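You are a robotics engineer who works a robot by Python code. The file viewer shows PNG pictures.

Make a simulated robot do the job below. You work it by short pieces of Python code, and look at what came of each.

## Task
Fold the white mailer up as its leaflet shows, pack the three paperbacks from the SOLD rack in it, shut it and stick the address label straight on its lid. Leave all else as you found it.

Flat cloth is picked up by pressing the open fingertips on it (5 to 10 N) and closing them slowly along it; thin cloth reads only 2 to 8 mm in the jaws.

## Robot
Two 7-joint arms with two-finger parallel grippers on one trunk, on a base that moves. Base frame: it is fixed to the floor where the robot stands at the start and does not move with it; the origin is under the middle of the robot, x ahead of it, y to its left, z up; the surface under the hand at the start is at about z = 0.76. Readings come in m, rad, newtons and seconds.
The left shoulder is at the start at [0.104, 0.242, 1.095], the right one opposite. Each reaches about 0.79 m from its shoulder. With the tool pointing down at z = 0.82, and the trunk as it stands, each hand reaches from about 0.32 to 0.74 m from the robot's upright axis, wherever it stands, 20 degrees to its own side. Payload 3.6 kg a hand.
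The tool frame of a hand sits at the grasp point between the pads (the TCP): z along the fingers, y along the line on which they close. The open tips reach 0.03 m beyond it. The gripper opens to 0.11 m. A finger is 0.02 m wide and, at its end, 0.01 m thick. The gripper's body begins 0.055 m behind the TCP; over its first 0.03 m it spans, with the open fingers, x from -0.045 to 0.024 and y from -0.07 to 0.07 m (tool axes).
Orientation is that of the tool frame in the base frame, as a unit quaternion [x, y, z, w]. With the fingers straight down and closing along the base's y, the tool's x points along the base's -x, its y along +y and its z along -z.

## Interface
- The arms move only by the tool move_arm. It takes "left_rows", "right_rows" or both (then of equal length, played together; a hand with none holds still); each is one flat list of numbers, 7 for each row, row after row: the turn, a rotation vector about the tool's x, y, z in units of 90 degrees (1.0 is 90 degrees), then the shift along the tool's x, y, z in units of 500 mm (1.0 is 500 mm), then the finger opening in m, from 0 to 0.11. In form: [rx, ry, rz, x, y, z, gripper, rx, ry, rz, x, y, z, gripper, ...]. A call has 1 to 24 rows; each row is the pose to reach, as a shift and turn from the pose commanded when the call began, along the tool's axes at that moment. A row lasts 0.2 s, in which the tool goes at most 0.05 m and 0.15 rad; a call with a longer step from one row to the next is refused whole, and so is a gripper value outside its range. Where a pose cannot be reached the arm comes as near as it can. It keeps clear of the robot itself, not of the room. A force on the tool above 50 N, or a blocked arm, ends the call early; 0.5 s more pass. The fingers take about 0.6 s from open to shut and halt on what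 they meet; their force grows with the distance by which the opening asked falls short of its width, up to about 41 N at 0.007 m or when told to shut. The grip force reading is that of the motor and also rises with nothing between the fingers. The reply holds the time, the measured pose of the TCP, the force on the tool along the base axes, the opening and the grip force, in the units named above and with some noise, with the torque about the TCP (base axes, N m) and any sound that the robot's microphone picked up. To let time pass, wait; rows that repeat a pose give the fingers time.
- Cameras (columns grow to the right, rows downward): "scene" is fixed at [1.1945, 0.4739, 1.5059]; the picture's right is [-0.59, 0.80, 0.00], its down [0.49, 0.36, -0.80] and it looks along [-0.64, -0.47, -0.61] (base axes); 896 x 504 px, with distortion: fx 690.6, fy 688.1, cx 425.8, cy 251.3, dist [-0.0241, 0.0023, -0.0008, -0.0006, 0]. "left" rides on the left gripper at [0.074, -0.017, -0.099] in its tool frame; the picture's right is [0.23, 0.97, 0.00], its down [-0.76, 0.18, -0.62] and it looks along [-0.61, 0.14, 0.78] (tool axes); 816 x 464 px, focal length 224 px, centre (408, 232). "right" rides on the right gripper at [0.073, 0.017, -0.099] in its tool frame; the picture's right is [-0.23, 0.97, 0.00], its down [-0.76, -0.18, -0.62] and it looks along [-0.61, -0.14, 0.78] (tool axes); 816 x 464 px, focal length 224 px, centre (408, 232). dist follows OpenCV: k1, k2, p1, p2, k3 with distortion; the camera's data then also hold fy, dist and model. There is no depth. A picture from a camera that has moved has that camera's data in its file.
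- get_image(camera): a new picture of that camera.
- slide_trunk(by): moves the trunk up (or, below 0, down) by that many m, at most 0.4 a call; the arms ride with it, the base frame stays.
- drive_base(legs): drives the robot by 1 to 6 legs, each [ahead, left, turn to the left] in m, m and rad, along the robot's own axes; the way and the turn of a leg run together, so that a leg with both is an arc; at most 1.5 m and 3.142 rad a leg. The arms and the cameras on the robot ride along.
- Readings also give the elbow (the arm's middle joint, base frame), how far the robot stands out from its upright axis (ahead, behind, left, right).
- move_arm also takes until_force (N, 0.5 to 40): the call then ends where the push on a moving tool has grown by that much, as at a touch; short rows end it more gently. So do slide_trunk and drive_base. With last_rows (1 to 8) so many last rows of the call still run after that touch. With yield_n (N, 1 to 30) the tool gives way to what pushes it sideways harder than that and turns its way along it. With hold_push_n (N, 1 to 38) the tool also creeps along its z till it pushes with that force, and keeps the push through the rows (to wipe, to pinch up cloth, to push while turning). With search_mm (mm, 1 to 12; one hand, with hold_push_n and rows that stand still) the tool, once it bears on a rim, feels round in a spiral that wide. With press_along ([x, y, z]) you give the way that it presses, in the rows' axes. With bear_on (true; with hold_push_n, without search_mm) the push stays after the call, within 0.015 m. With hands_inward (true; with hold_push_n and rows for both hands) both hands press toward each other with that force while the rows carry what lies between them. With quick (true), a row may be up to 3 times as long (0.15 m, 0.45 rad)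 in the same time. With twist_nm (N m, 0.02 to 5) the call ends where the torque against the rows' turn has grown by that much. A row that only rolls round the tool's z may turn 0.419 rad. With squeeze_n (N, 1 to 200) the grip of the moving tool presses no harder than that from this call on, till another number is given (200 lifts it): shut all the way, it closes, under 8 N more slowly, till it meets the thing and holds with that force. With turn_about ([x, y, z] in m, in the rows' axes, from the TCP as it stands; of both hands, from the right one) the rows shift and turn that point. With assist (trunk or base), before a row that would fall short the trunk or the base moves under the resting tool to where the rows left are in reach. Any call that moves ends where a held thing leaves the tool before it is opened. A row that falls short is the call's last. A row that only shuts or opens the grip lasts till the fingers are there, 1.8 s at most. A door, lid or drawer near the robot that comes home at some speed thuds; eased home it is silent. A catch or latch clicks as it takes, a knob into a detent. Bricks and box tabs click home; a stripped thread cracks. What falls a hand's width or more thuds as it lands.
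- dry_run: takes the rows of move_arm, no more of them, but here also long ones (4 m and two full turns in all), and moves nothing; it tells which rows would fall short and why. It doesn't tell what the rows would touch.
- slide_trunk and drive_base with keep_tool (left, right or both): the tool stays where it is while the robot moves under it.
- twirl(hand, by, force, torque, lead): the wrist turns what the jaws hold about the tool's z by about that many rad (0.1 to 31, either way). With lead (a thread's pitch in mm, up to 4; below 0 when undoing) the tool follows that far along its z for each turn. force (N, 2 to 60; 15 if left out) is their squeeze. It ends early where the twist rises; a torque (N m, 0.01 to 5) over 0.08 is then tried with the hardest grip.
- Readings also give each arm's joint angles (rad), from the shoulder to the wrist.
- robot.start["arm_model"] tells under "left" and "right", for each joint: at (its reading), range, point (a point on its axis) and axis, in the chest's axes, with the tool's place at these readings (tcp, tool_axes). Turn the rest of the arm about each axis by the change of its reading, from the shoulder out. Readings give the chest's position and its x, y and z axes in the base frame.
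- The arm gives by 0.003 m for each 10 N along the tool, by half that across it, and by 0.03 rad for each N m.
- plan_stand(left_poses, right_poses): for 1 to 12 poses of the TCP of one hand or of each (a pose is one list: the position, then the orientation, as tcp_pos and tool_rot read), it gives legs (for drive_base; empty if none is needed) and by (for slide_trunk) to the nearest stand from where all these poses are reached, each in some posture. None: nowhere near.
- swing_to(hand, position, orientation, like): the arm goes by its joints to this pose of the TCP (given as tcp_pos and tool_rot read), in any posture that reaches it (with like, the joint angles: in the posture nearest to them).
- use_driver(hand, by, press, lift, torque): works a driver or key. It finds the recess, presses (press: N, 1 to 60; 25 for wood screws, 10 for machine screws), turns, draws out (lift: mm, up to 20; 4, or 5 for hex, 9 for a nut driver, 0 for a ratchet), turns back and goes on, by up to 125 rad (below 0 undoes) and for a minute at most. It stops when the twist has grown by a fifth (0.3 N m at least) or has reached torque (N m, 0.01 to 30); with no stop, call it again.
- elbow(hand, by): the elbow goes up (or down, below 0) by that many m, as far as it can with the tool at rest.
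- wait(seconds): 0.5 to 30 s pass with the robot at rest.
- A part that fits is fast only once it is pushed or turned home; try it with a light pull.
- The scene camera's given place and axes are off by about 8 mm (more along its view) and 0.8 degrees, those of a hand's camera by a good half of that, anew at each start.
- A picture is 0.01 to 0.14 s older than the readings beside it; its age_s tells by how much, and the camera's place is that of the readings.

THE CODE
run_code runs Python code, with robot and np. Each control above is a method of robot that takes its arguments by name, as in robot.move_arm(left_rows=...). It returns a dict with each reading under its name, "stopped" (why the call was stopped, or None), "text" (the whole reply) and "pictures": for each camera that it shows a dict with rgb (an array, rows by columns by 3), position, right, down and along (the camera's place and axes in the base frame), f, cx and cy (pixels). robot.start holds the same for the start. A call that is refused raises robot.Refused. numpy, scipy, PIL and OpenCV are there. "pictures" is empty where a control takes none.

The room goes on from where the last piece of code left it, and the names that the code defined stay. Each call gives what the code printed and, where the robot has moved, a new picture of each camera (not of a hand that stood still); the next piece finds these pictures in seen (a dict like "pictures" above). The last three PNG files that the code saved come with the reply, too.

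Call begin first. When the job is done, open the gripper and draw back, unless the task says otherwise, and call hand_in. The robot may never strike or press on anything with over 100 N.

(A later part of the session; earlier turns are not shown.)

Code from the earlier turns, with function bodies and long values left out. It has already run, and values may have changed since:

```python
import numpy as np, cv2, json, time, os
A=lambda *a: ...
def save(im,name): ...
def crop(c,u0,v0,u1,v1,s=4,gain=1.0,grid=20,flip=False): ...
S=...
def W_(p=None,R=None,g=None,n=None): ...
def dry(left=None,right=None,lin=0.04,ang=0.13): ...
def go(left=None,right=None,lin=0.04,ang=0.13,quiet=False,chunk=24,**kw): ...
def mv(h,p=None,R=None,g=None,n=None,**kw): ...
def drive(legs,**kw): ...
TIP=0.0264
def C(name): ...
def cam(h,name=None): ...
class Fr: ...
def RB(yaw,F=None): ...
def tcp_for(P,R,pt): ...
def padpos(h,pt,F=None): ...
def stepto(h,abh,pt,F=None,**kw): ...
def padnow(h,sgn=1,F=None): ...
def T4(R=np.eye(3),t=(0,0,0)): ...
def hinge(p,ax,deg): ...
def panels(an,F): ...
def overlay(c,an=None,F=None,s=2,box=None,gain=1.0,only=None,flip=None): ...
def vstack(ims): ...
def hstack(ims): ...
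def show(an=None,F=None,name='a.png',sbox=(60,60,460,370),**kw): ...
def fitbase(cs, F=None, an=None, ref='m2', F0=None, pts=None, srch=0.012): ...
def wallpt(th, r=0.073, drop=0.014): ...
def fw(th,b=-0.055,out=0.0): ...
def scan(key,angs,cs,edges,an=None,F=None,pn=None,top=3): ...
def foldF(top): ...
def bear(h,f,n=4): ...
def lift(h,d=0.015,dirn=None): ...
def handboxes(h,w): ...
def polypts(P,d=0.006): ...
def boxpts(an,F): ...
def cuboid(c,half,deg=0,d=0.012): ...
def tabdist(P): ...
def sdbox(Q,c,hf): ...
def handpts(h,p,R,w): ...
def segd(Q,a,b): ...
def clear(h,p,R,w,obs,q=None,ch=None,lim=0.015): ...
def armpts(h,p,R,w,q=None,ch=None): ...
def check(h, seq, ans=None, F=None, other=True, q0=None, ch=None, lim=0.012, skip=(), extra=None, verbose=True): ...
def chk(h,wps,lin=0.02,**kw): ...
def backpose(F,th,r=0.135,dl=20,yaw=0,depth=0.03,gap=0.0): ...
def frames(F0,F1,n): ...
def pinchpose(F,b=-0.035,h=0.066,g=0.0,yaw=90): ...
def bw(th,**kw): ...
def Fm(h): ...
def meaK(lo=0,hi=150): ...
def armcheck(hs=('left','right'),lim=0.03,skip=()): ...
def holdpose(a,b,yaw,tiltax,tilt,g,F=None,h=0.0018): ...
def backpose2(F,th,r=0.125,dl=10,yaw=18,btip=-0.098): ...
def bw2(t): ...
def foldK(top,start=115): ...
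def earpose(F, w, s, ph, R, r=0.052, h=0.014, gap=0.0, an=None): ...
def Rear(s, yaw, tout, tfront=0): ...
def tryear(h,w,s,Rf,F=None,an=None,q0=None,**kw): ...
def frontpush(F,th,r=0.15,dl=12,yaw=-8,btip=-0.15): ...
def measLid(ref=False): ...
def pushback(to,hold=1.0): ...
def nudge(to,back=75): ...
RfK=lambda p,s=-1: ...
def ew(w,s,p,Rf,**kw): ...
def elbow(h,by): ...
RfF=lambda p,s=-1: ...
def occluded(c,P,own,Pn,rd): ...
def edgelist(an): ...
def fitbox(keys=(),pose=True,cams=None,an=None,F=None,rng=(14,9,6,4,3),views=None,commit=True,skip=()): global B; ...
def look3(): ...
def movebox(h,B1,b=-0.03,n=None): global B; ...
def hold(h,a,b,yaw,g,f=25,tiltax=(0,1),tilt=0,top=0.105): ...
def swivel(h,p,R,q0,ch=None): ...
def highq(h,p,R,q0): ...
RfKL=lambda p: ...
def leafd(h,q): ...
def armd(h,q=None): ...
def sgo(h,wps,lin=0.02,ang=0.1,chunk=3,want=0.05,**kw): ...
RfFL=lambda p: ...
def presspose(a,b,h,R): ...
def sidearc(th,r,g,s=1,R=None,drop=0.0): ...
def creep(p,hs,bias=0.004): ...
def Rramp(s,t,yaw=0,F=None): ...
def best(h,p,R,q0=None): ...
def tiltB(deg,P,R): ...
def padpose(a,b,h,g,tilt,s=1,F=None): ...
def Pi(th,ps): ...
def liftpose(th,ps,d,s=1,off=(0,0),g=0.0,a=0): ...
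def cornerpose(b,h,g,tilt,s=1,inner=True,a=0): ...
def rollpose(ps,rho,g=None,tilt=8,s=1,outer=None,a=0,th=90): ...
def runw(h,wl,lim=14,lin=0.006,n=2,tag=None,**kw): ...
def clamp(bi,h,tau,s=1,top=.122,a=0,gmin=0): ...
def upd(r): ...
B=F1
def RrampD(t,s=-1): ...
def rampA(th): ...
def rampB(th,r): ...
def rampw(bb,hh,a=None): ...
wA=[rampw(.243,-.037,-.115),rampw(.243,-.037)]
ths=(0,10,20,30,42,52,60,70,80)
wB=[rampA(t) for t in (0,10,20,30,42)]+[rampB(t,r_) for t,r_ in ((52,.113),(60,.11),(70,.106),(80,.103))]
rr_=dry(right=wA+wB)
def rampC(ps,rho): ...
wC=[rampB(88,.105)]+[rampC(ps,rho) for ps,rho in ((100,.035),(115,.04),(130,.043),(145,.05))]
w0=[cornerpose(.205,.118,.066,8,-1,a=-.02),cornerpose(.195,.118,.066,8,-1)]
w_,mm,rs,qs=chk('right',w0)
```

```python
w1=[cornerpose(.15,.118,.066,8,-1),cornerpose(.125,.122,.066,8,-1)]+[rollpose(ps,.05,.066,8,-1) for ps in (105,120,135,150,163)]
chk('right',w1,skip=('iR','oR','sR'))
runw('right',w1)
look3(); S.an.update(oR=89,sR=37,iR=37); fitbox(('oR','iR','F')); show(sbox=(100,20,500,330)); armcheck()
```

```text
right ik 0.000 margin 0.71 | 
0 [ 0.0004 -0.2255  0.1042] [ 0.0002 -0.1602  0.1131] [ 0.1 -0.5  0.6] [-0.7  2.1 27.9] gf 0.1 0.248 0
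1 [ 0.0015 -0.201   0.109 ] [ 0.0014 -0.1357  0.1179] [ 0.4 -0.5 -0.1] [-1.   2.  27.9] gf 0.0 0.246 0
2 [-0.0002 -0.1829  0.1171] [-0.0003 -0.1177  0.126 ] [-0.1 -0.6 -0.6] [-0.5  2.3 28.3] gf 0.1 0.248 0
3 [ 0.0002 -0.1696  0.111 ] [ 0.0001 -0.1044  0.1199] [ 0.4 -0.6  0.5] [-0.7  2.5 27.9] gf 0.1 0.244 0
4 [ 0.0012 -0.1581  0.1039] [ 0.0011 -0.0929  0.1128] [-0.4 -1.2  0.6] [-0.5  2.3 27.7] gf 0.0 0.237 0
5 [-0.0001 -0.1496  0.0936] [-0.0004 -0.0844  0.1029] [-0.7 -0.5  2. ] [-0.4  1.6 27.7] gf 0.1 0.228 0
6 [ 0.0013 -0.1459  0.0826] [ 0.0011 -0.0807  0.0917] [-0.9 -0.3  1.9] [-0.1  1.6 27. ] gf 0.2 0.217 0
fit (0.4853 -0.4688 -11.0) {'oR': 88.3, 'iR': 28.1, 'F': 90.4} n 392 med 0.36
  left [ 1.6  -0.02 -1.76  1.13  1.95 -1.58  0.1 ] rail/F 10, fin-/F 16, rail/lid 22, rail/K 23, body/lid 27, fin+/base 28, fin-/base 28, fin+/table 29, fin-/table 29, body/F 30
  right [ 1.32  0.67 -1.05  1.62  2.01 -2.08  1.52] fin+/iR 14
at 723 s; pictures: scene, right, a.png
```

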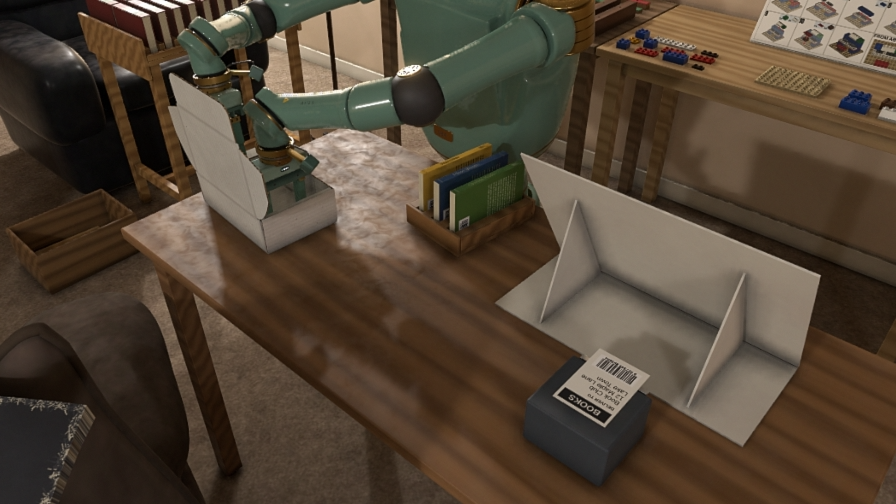

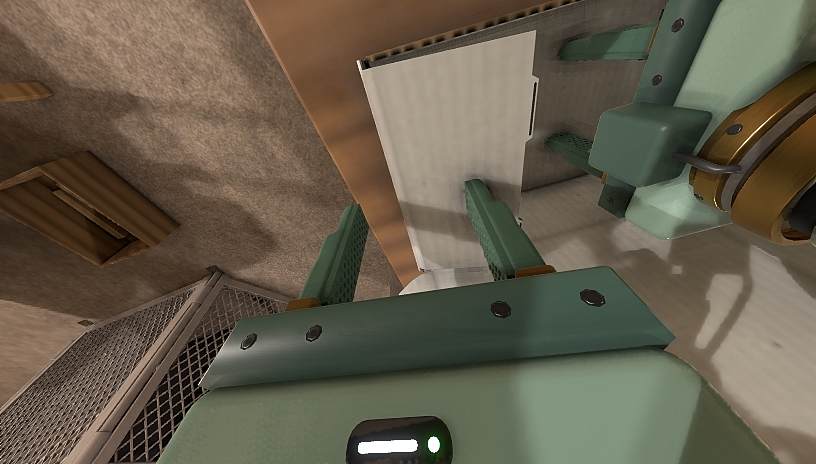

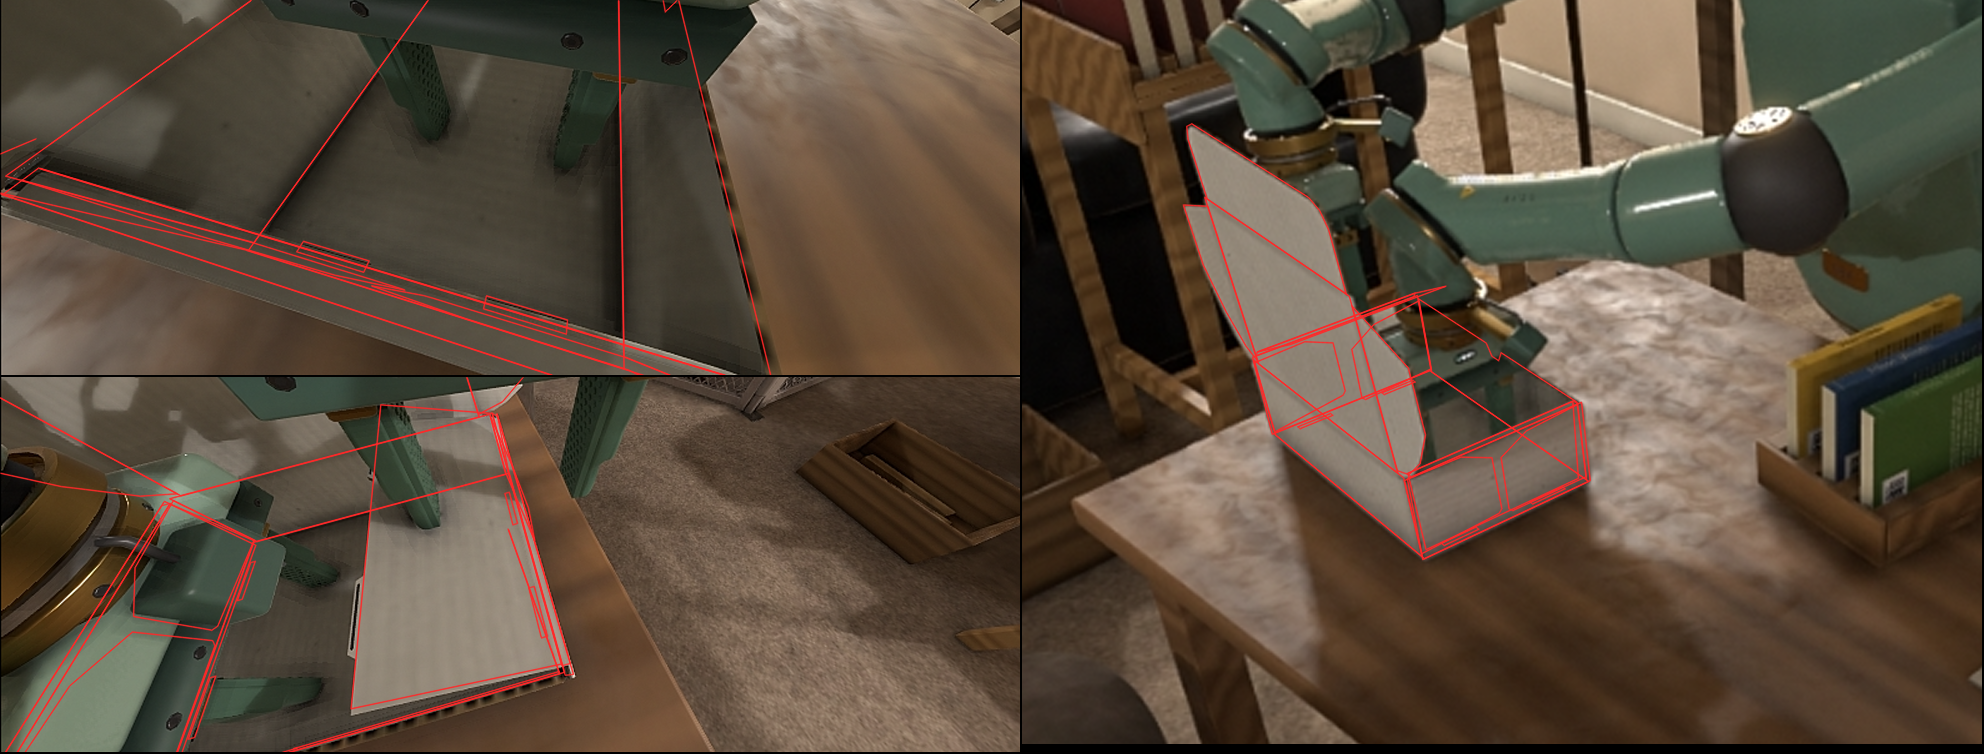

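```python
def cp2(bi,h,outer,tilt): return cornerpose(bi,h,(outer-bi)/np.cos(np.radians(tilt)),tilt,-1,inner=False)
w2=[cp2(.0730,.081,.137,8),cp2(.072,.070,.129,7),cp2(.074,.058,.124,5),cp2(.077,.045,.1225,3),cp2(.081,.030,.1225,1),cp2(.087,.017,.123,0),clamp(.092,.009,3,-1)]
chk('right',w2,skip=('iR','oR','sR','eFR','eKR'))
ok=runw('right',w2,lim=12)
look3(); S.an.update(oR=90,sR=80,iR=80); show(sbox=(100,20,500,330)); armcheck()
```

```text
right ik 0.000 margin 0.87 | tip+/base 8@6, tip+/table 8@6, tip-/table 11@6, tip-/base 11@6
0 [-0.0005 -0.1394  0.0694] [-0.0008 -0.0743  0.0785] [ 0.9 -1.3  2.1] [-1.   1.9 27.5] gf 0.1 0.207 0
1 [-0.0005 -0.1309  0.0611] [-0.0004 -0.0736  0.0683] [ 0.1 -0.3  2.5] [-0.2  2.2 27.8] gf 0.1 0.200 0
2 [ 0.0002 -0.1252  0.0535] [ 0.0003 -0.0756  0.0579] [-0.2  0.6  1.8] [-0.3  1.4 27.7] gf 0.2 0.193 0
3 [ 0.0004 -0.1233  0.0423] [ 0.0005 -0.0773  0.0449] [0.6 1.  2.4] [-0.4  2.  27.9] gf 1.3 0.185 0
4 [ 0.0002 -0.1234  0.0272] [ 0.0002 -0.0814  0.0282] [0.7 1.4 2. ] [-0.2  1.6 27.4] gf 1.2 0.176 0
5 [ 0.0002 -0.1247  0.0157] [ 0.0003 -0.0879  0.0157] [-0.1  1.6  1.1] [-0.1  1.4 27.3] gf 0.7 0.166 0
6 [ 0.0006 -0.1253  0.0102] [ 0.0006 -0.0913  0.0088] [1.2 6.4 7.2] [ 0.5 -0.  27. ] gf 2.4 0.164 0
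  left [ 1.6  -0.02 -1.76  1.13  1.95 -1.58  0.1 ] rail/F 10, fin-/F 16, rail/lid 22, rail/K 23, body/lid 27, fin+/base 28, fin-/base 28, fin+/table 29, fin-/table 29, fore/other 38
  right [ 1.24  0.56 -1.17  1.54  1.78 -2.05  1.53] fin-/eKR -2, fin-/sR 3, fin-/oR 3, fin-/iR 9, fin+/iR 9, fin-/eFR 13, rail/sR 16, rail/iR 16, motor/iR 16, motor/sR 16, rail/oR 17, motor/oR 17, fin+/eFR 20, motor/eKR 21, rail/eKR 22, rail/eFR 23, fin+/sR 25, fin+/oR 30, fore/lid 36, fore/tuck 36, fore/dR 36, fore/other 38
at 730 s; pictures: scene, right, a.png
```

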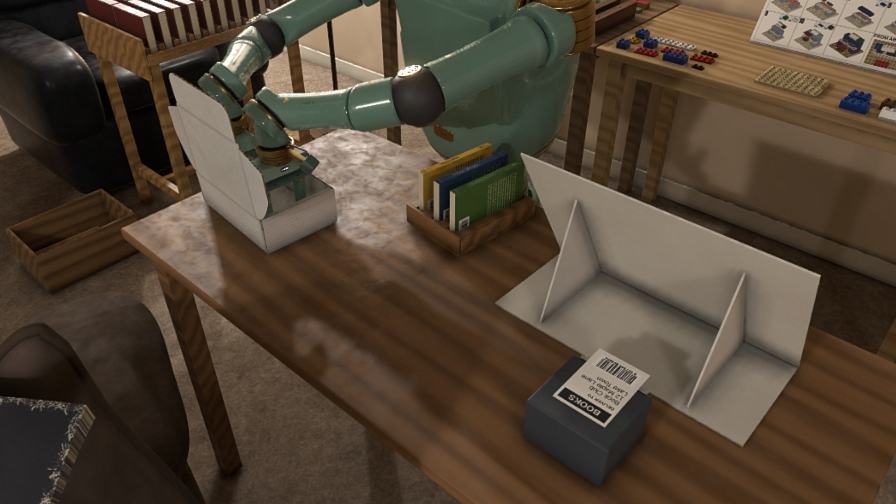

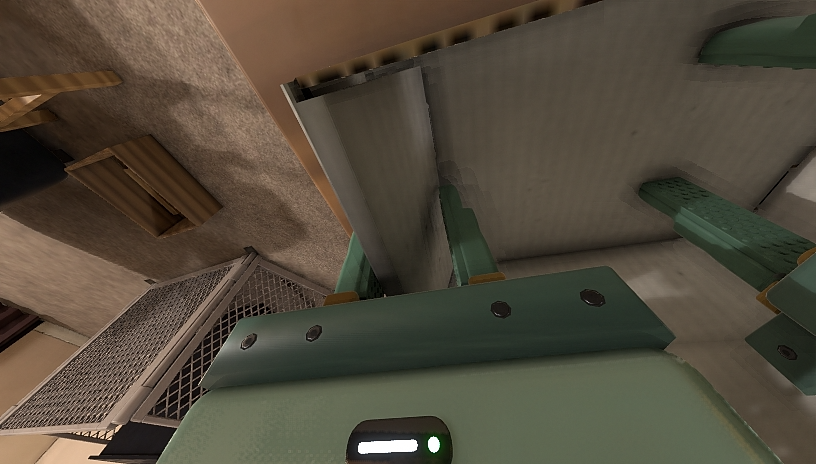

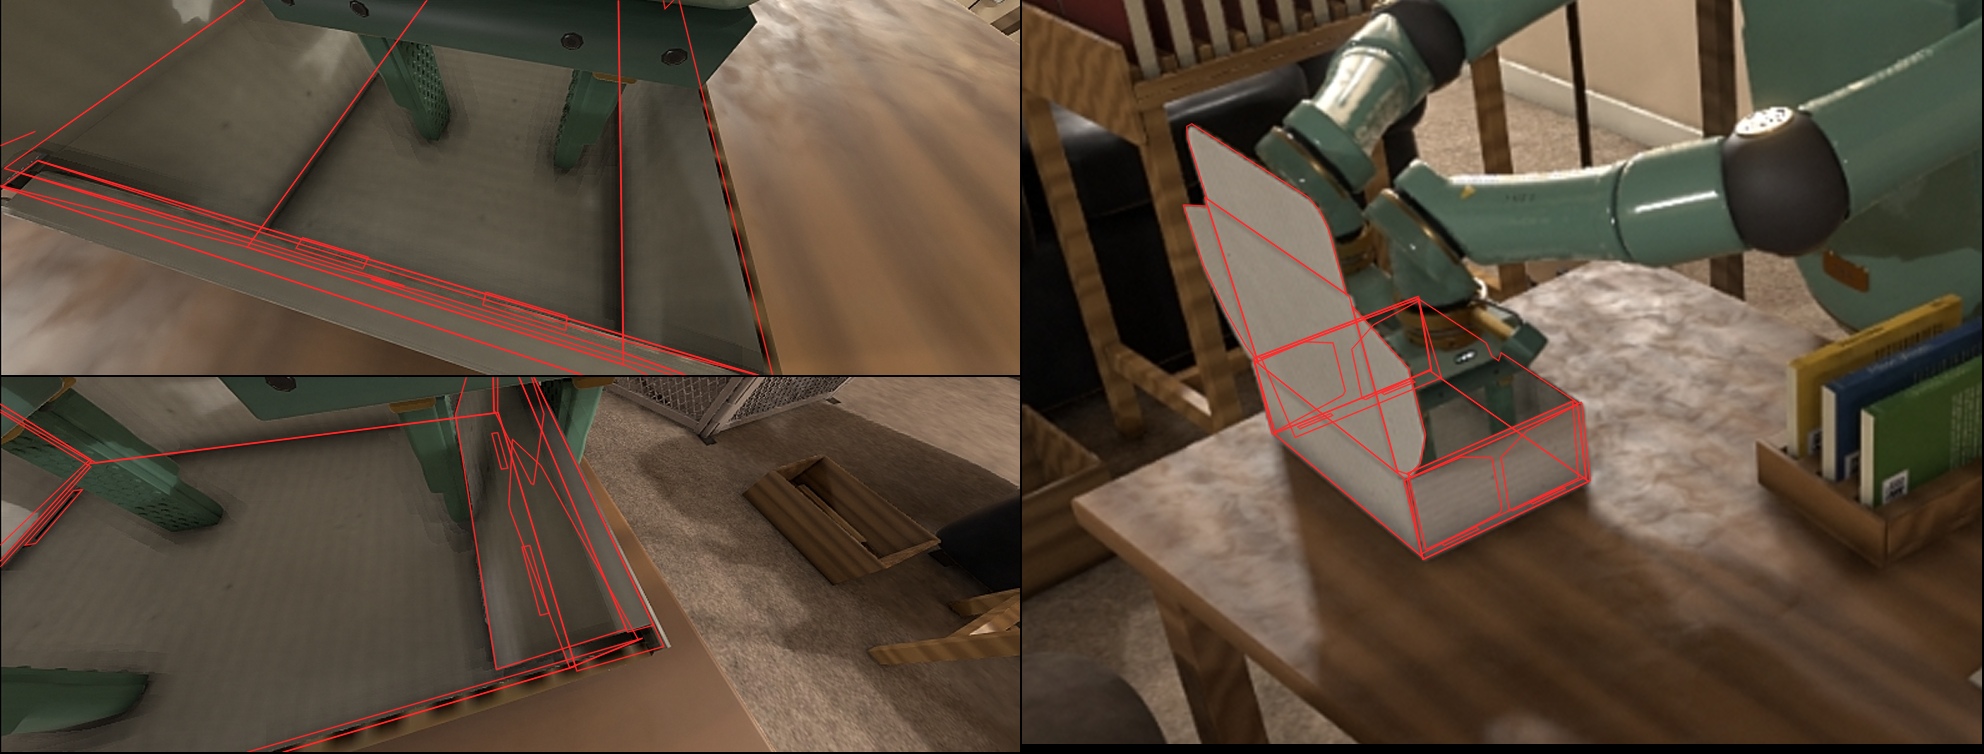

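```python
wl=[clamp(bi,h_,t_,-1) for bi,h_,t_ in ((.095,.012,3),(.100,.0135,3.5),(.105,.014,4),(.110,.013,4),(.114,.0115,4),(.117,.010,4))]
print([round(w['g'],4) for w in wl])
ok=runw('right',wl,n=3,lim=22)
look3(); S.an.update(oR=90,sR=90,iR=90,eFR=90,eKR=90)
c1=S.c['right']; save(hstack([crop(c1,290,40,450,280,4,1.6,10,True),overlay(c1,None,None,4,(290,40,450,280),1.6,only=('base','iR','sR','oR','slotR-1','slotR1','F'))]),'b.png'); print(S.texts)
```

```text
[np.float64(0.0303), np.float64(0.0257), np.float64(0.0212), np.float64(0.0163), np.float64(0.0124), np.float64(0.0095)]
0 [ 0.0003 -0.1266  0.0114] [ 0.0003 -0.0943  0.0101] [1.5 7.7 0.8] [-0.7  0.8 27.3] gf 8.0 0.164 0
1 [ 0.0001 -0.1249  0.0134] [ 0.0001 -0.0981  0.0117] [-2.6  2.6 -0.8] [-0.7  1.2 27.4] gf 5.7 0.166 1
2 [ 0.0006 -0.1268  0.0153] [ 0.0006 -0.1044  0.0137] [ 1.   2.3 -0.5] [-0.9  1.2 28. ] gf 4.9 0.168 1
3 [-0.0004 -0.1256  0.0146] [-0.0004 -0.1086  0.0133] [-0.6 -1.1  0.8] [-0.2  1.2 27.4] gf 1.0 0.168 1
4 [ 0.0005 -0.1235  0.0156] [ 0.0006 -0.1104  0.0147] [0.5 0.7 3.2] [ 0.3  0.6 27.4] gf 5.3 0.168 0
5 [ 0.0016 -0.1233  0.0132] [ 0.0016 -0.1123  0.0127] [1.5 2.4 5. ] [ 0.7  0.2 27.6] gf 10.8 0.167 0
[(654.8, ['heard: click, click'])]
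at 739 s; pictures: scene, right, b.png
```

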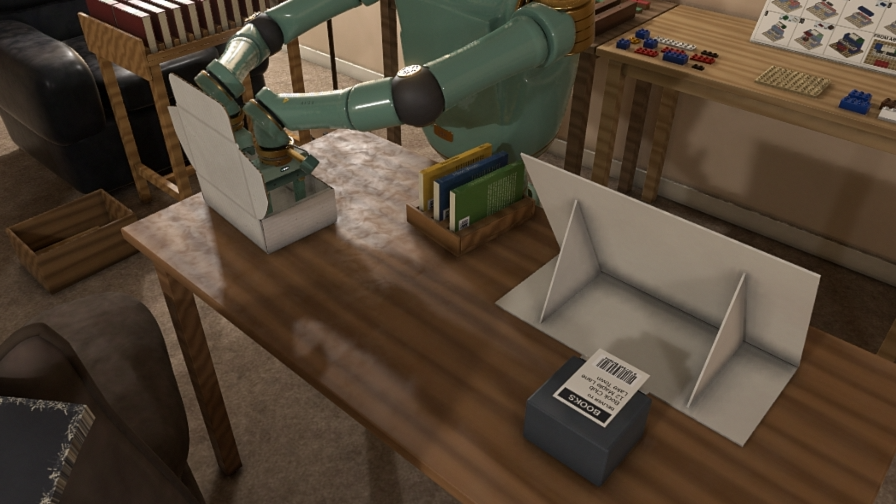

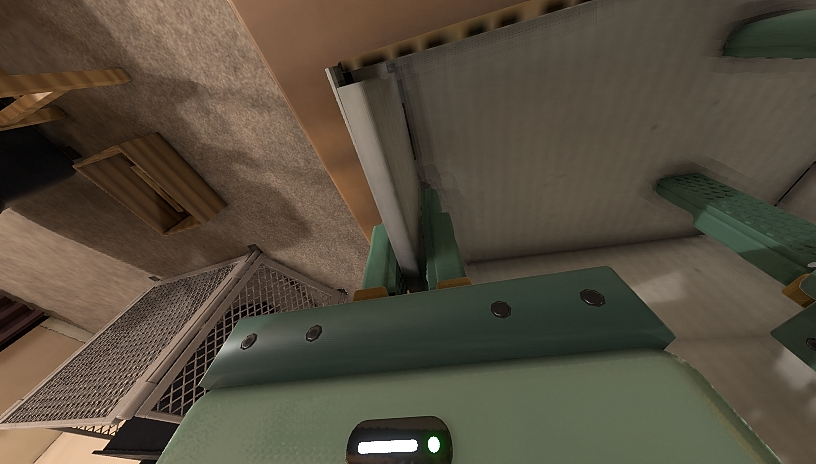

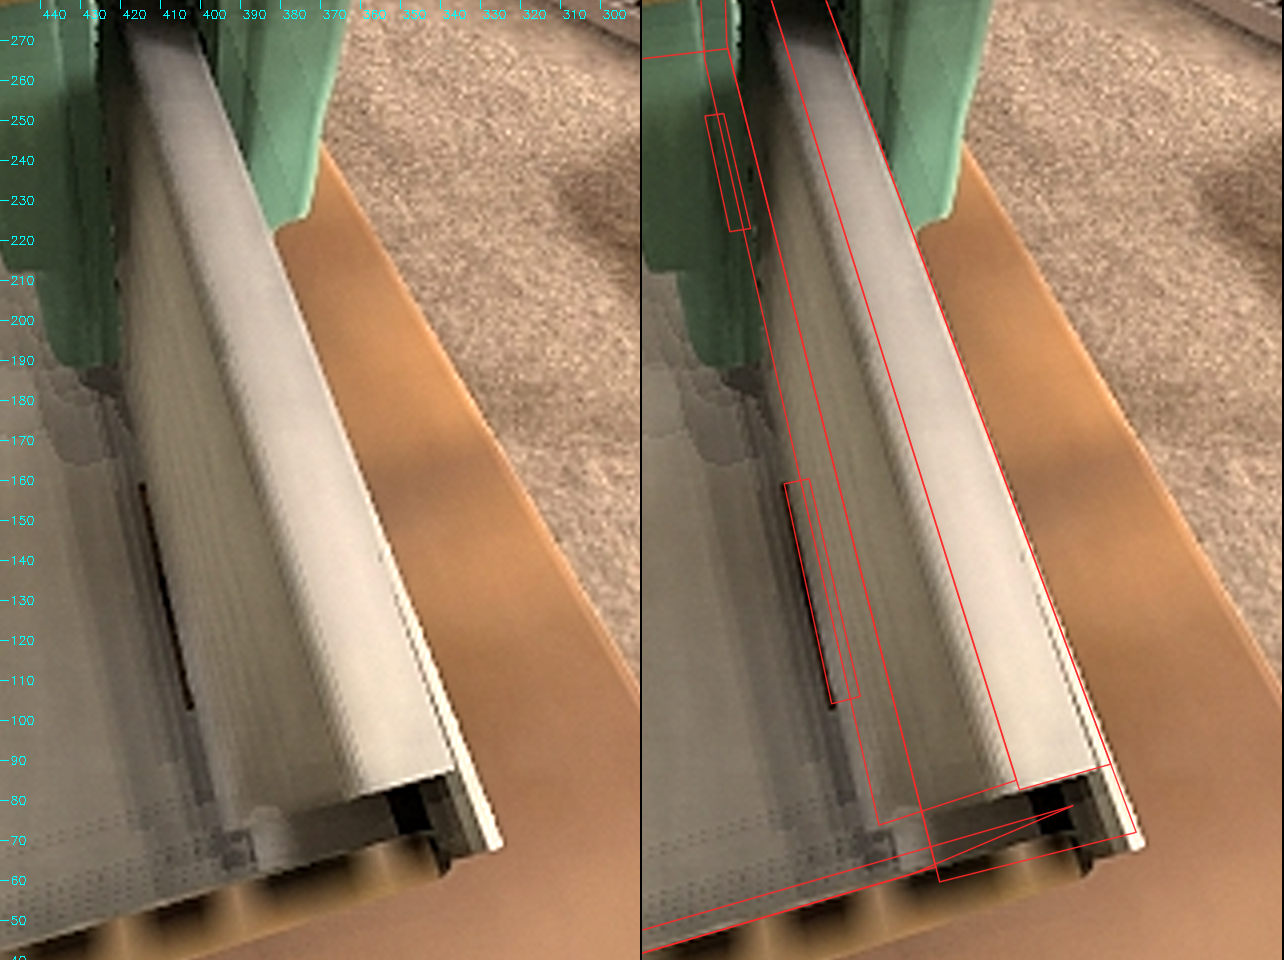

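```python
ok=runw('right',[clamp(.1185,.011,4.5,-1)],n=8,lim=22)
ok=runw('right',[clamp(.114,.012,4,-1),clamp(.097,.012,4,-1,top=.125)],n=2,lim=25,lin=0.004)
go(right=[W_(B.p(0,-.115,.016+TIP),RB(0),0.044),W_(B.p(0,-.115,.09+TIP),RB(0),0.044),W_(n=2)],lin=0.012)
look3(); a1,F1=fitbox(('F','K','oR','sR','iR'),commit=False,rng=(5,4,3,2))
c1=S.c['right']; save(hstack([crop(c1,320,20,460,280,4,1.6,10,True),overlay(c1,a1,F1,4,(320,20,460,280),1.6,only=('base','iR','sR','oR','slotR-1','slotR1','F'))]),'b.png')
print(S.texts)
```

```text
0 [ 0.0016 -0.1233  0.0132] [ 0.0016 -0.1124  0.0127] [2.6 5.3 1.2] [-0.3  0.6 27.8] gf 15.8 0.167 0
    heard: click, click
   >> ['heard: click, click']

0 [-0.0007 -0.1246  0.0126] [-0.0007 -0.1119  0.0117] [-0.3  0.7  0.1] [-0.5  1.8 27.7] gf 9.8 0.167 0
1 [ 0.0014 -0.1278  0.015 ] [ 0.0013 -0.0957  0.0124] [ 0.1  0.  -0.6] [-0.6  1.1 27.3] gf 0.0 0.168 0
R p [ 0.4648 -0.5805  0.8815] z [-0.   -0.01 -1.  ] y [ 0.19  0.98 -0.01] F [0.3, -0.1, 0.5] w 0.0444 gf 0.0
fit (0.4860 -0.4683 -10.8) {'F': 90.4, 'K': 87.7, 'oR': 89.1, 'sR': 96.1, 'iR': 82.5} n 435 med 0.19
[(654.8, ['heard: click, click']), (742.0, ['heard: click, click'])]
at 745 s; pictures: scene, right, b.png
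```

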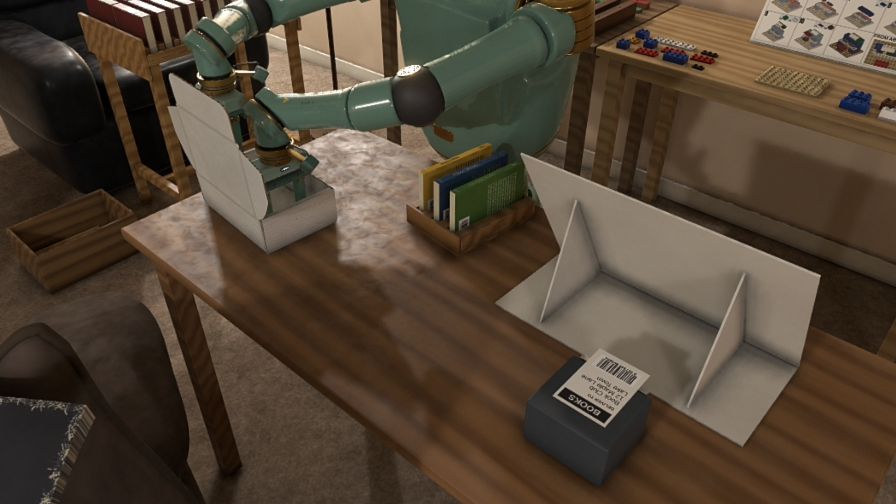

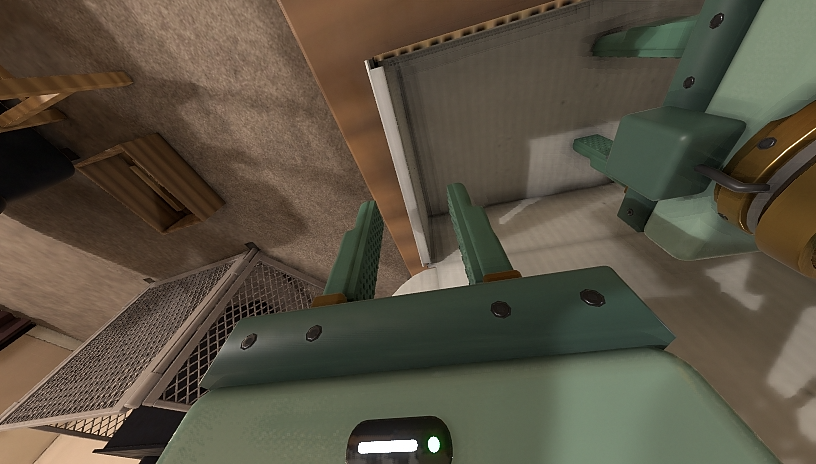

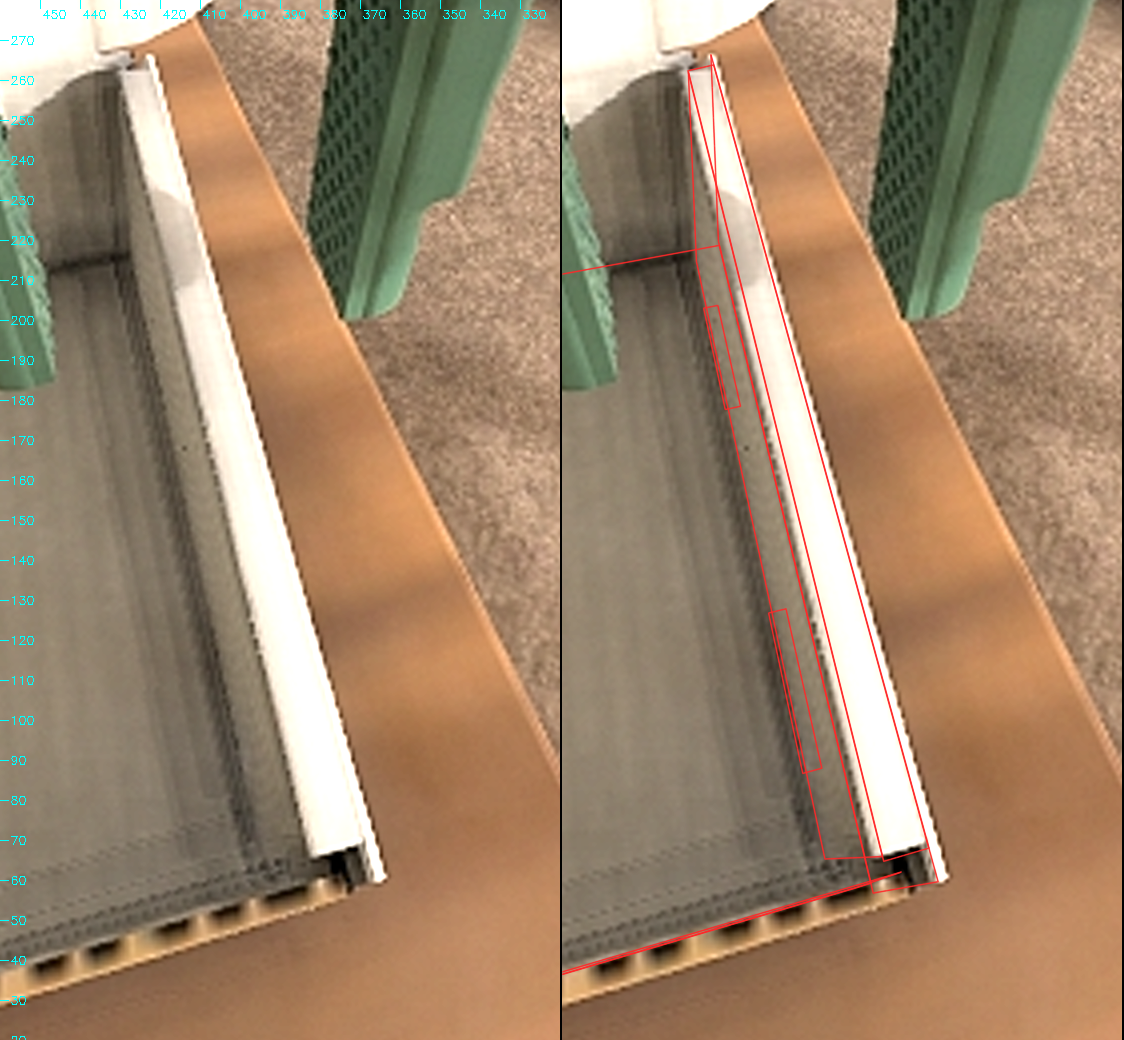

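```python
B=F1; S.an=dict(a1,oR=90,sR=90,iR=90)
go(right=[W_(B.p(0,-.1155,.088+TIP),RB(0),0.0,3),W_(B.p(0,-.1155,.081+TIP))],lin=0.01,quiet=True)
for h_ in (.079,.077,.075,.073,.071,.069):
    runw('right',[W_(B.p(0,-.1155,h_+TIP),RB(0),0.0)],n=3,lim=25,tag=[h_])
    if Fm('right')[2]>12: break
mv('right',B.p(-.02,-.1155,.13+TIP),lin=0.015,quiet=True)
lift('left',0.03); mv('left',B.p(-.02,.06,.12+TIP),lin=0.02,quiet=True)
print(S.texts)
look3(); fitbox(('F','K','lid','dL','dR')); show(sbox=(100,20,500,330))
```

```text
0.079 [ 0.0014 -0.1139  0.0796] [ 0.0014 -0.1139  0.0796] [ 0.3 -0.  -0.3] [-0.5  1.2 27.8] gf 29.8 0.219 0
0.077 [ 0.0006 -0.1144  0.0784] [ 0.0006 -0.1144  0.0784] [-0.2  0.2  0.2] [-0.2  0.9 27.6] gf 30.0 0.218 0
0.075 [ 0.     -0.1147  0.0751] [ 0.     -0.1147  0.0751] [-0.   0.2  0.8] [-0.2  1.2 27.4] gf 30.0 0.217 0
0.073 [ 0.     -0.1142  0.0748] [ 0.     -0.1142  0.0748] [ 0.7 -0.8  5. ] [-0.1  0.6 27.1] gf 29.8 0.216 0
0.071 [ 0.     -0.1145  0.0747] [ 0.     -0.1145  0.0747] [-0.1 -0.3  7.6] [ 1.   0.6 27.2] gf 29.7 0.216 0
0.069 [ 0.0003 -0.1137  0.076 ] [ 0.0003 -0.1137  0.076 ] [ 1.1  0.5 10.9] [ 1.6  0.2 26.9] gf 30.2 0.216 0
[(654.8, ['heard: click, click']), (742.0, ['heard: click, click'])]
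fit (0.4860 -0.4677 -10.9) {'F': 88.2, 'K': 86.5, 'lid': -0.2, 'dL': 0.3, 'dR': 2.9} n 648 med 0.32
at 756 s; pictures: scene, right, left, a.png
```

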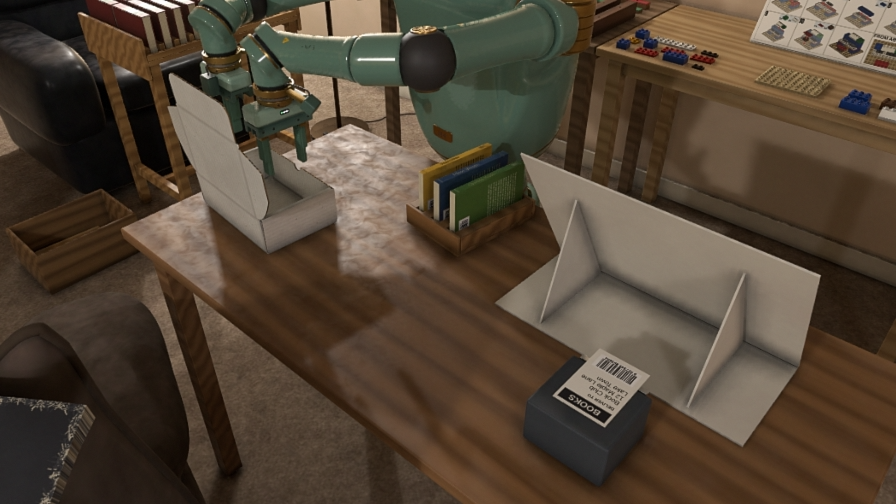

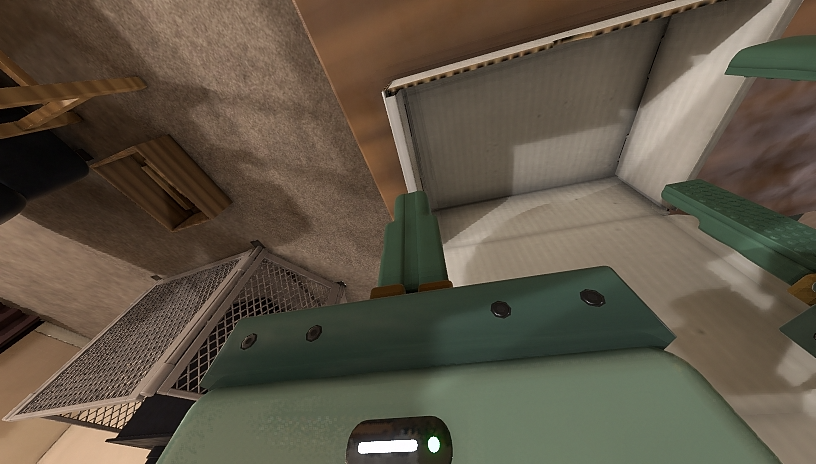

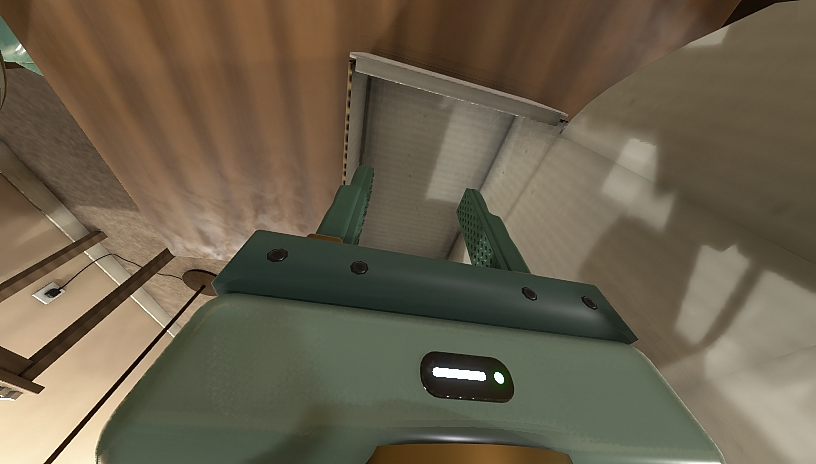

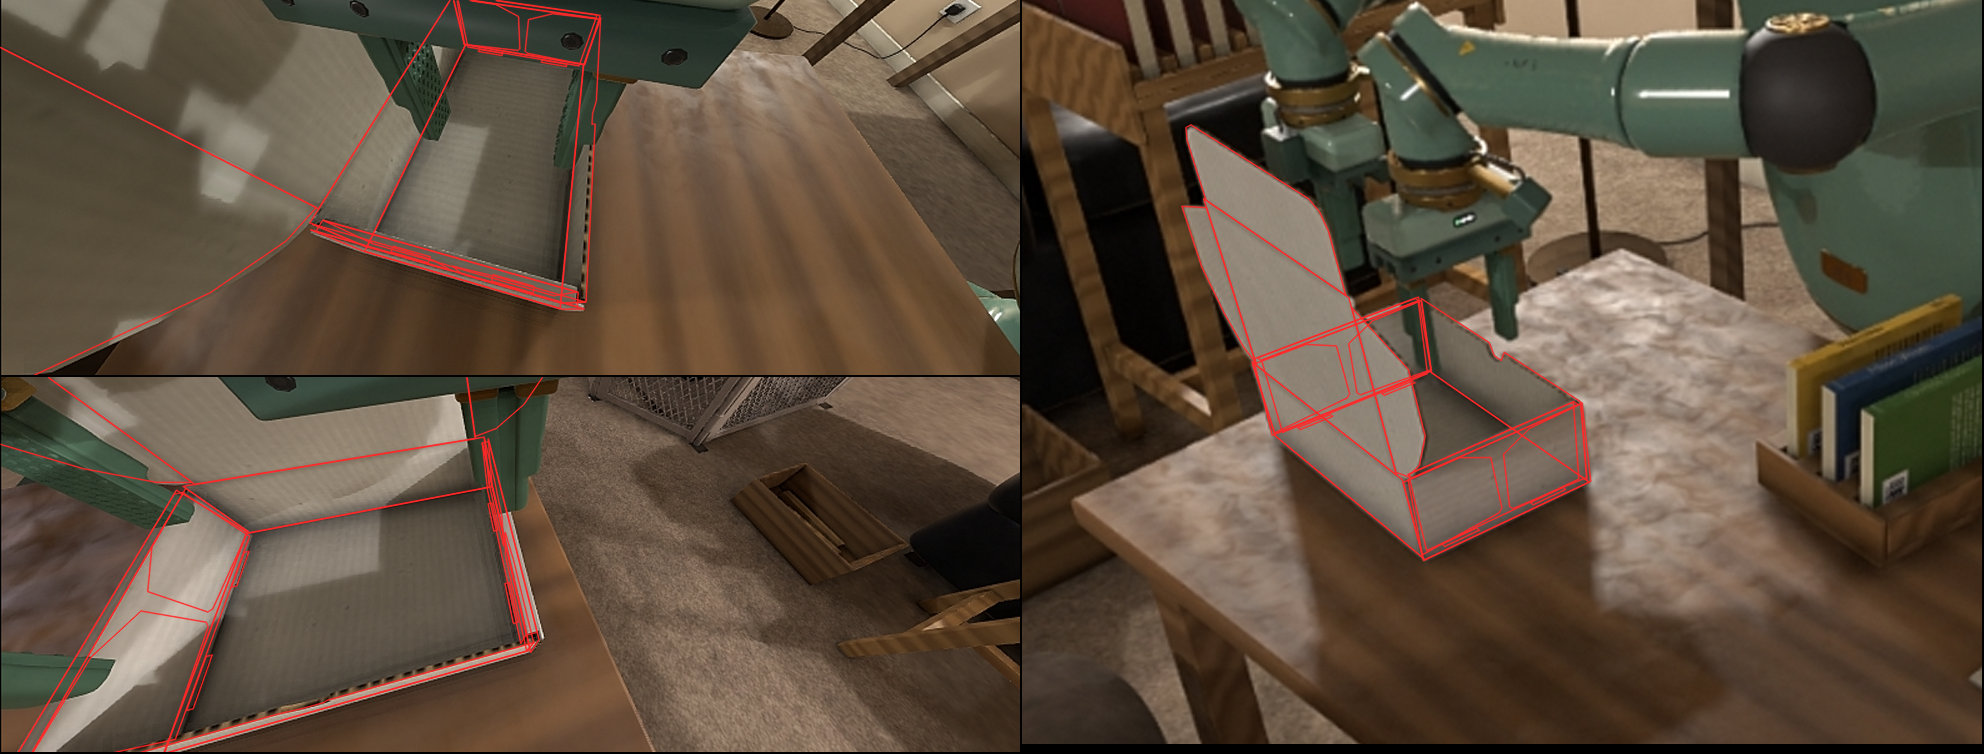

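```python
go(left=[W_(B.p(-.05,.09,.21),RB(-60),0.06)],right=[W_(B.p(-.05,-.14,.21),RB(0),0.06)],lin=0.025,quiet=True)
drive([[-0.12,0,0.0]])
drive([[0,0,0.13]])
print(armd('left'),armd('right'))
RK=Fr(0.279,-0.131,-14)
wl=[W_(A(.30,-.20,1.02),RB(-20,RK),0.08),W_(RK.p(-.06,0,.25),RB(0,RK),0.08)]
chk('left',wl); dry(left=wl)
```

```text
L p [ 0.3398 -0.347   0.9737] z [ 0. -0. -1.] y [0.95 0.32 0.  ] F [0.8, -0.5, 0.7] w 0.06 gf 0.1
R p [ 0.2967 -0.5695  0.9736] z [-0.01 -0.01 -1.  ] y [ 0.19  0.98 -0.01] F [0.2, 0.1, 0.2] w 0.0598 gf 0.0
left [2.059, 0.204, -1.765, 1.578, 2.363, -1.723, 0.824] elbow [0.3066, -0.0603, 1.1925]
right [1.669, 0.803, -1.26, 1.859, 2.393, -2.292, 1.859] elbow [0.0892, -0.7543, 1.0948]
base [-0.1467, -0.2493, -0.213] chest [-0.0686, -0.2657, 1.1202] travel [-0.233, 0.53] out [0.556, 0.301, 0.339, 0.519]
L p [ 0.3477 -0.2812  0.9731] z [ 0. -0. -1.] y [0.89 0.45 0.  ] F [-0.6, -0.2, 0.1] w 0.06 gf 0.1
R p [ 0.336  -0.508   0.9731] z [-0.01 -0.01 -1.  ] y [ 0.06  1.   -0.01] F [0.4, -0.3, 0.2] w 0.0598 gf 0.0
left [2.058, 0.204, -1.765, 1.578, 2.363, -1.723, 0.824] elbow [0.2715, -0.0024, 1.1934]
right [1.669, 0.803, -1.26, 1.859, 2.393, -2.293, 1.859] elbow [0.1514, -0.7215, 1.0982]
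base [-0.144, -0.2461, -0.069] chest [-0.0684, -0.2565, 1.1194] travel [-0.233, 0.53] out [0.555, 0.302, 0.339, 0.519]
0.16447763014814168 0.28104816193202253
left ik 0.000 margin 0.16 | 
dry: every row is in reach
at 761 s; pictures: scene, right, left
```

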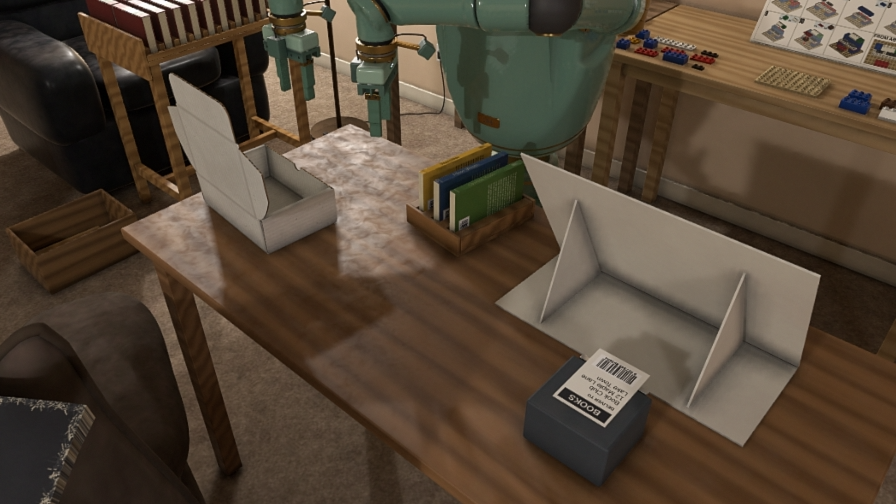

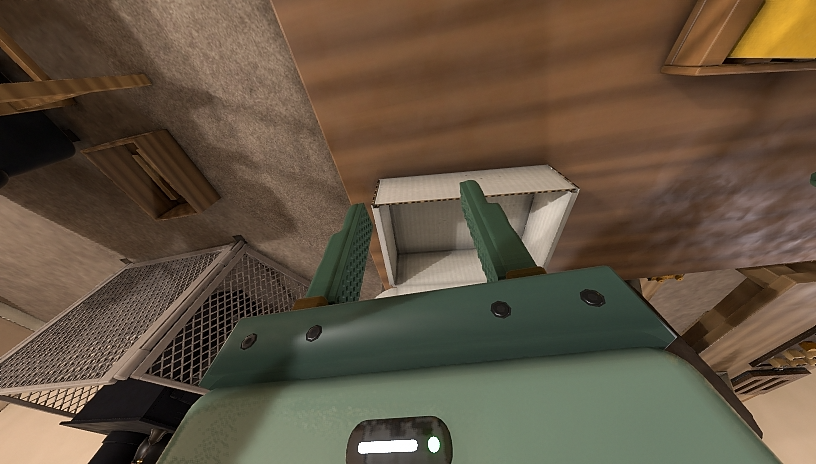

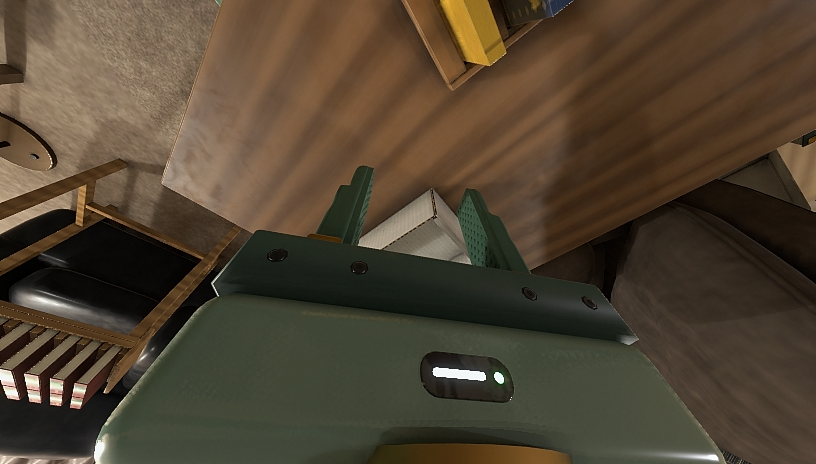

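```python
wl=[W_(A(.31,-.20,0.98),RB(-20,RK),0.1),W_(RK.p(-.02,0,.20),RB(0,RK),0.1)]
chk('left',wl); sgo('left',wl)
cA=cam('left','bk1')
wl=[W_(RK.p(-.10,0,.19),RB(0,RK),0.1)]
w_,mm,rs,qs=chk('left',wl); rr_=dry(left=wl)
if 'short' not in rr_['text']: sgo('left',wl)
cB=cam('left','bk2'); cS=cam('scene','bk3')
save(hstack([crop(cA,200,0,620,280,2.2,1.2,20,True),crop(cB,200,0,620,280,2.2,1.2,20,True)]),'a.png')
save(crop(cS,390,130,560,270,7,1.2,10),'b.png')
```

```text
left ik 0.000 margin 0.27 | 
arm clearance 171 181 183 184
L p [ 0.2603 -0.1232  0.9653] z [-0. -0. -1.] y [ 0.24  0.97 -0.  ] F [0.3, -0.6, -0.3] w 0.1 gf 0.0
left ik 0.012 margin 0.02 | 
dry: left hand would fall short: row 3 (row 3: joint 4 at its end (1 is at the shoulder); short by 0.01 m and 0.0 rad; the last pose is in reach with the trunk moved by 0.05 m; with assist the robot looks for a place from which the rows are in reach)
at 766 s; pictures: scene, left, a.png, b.png
```

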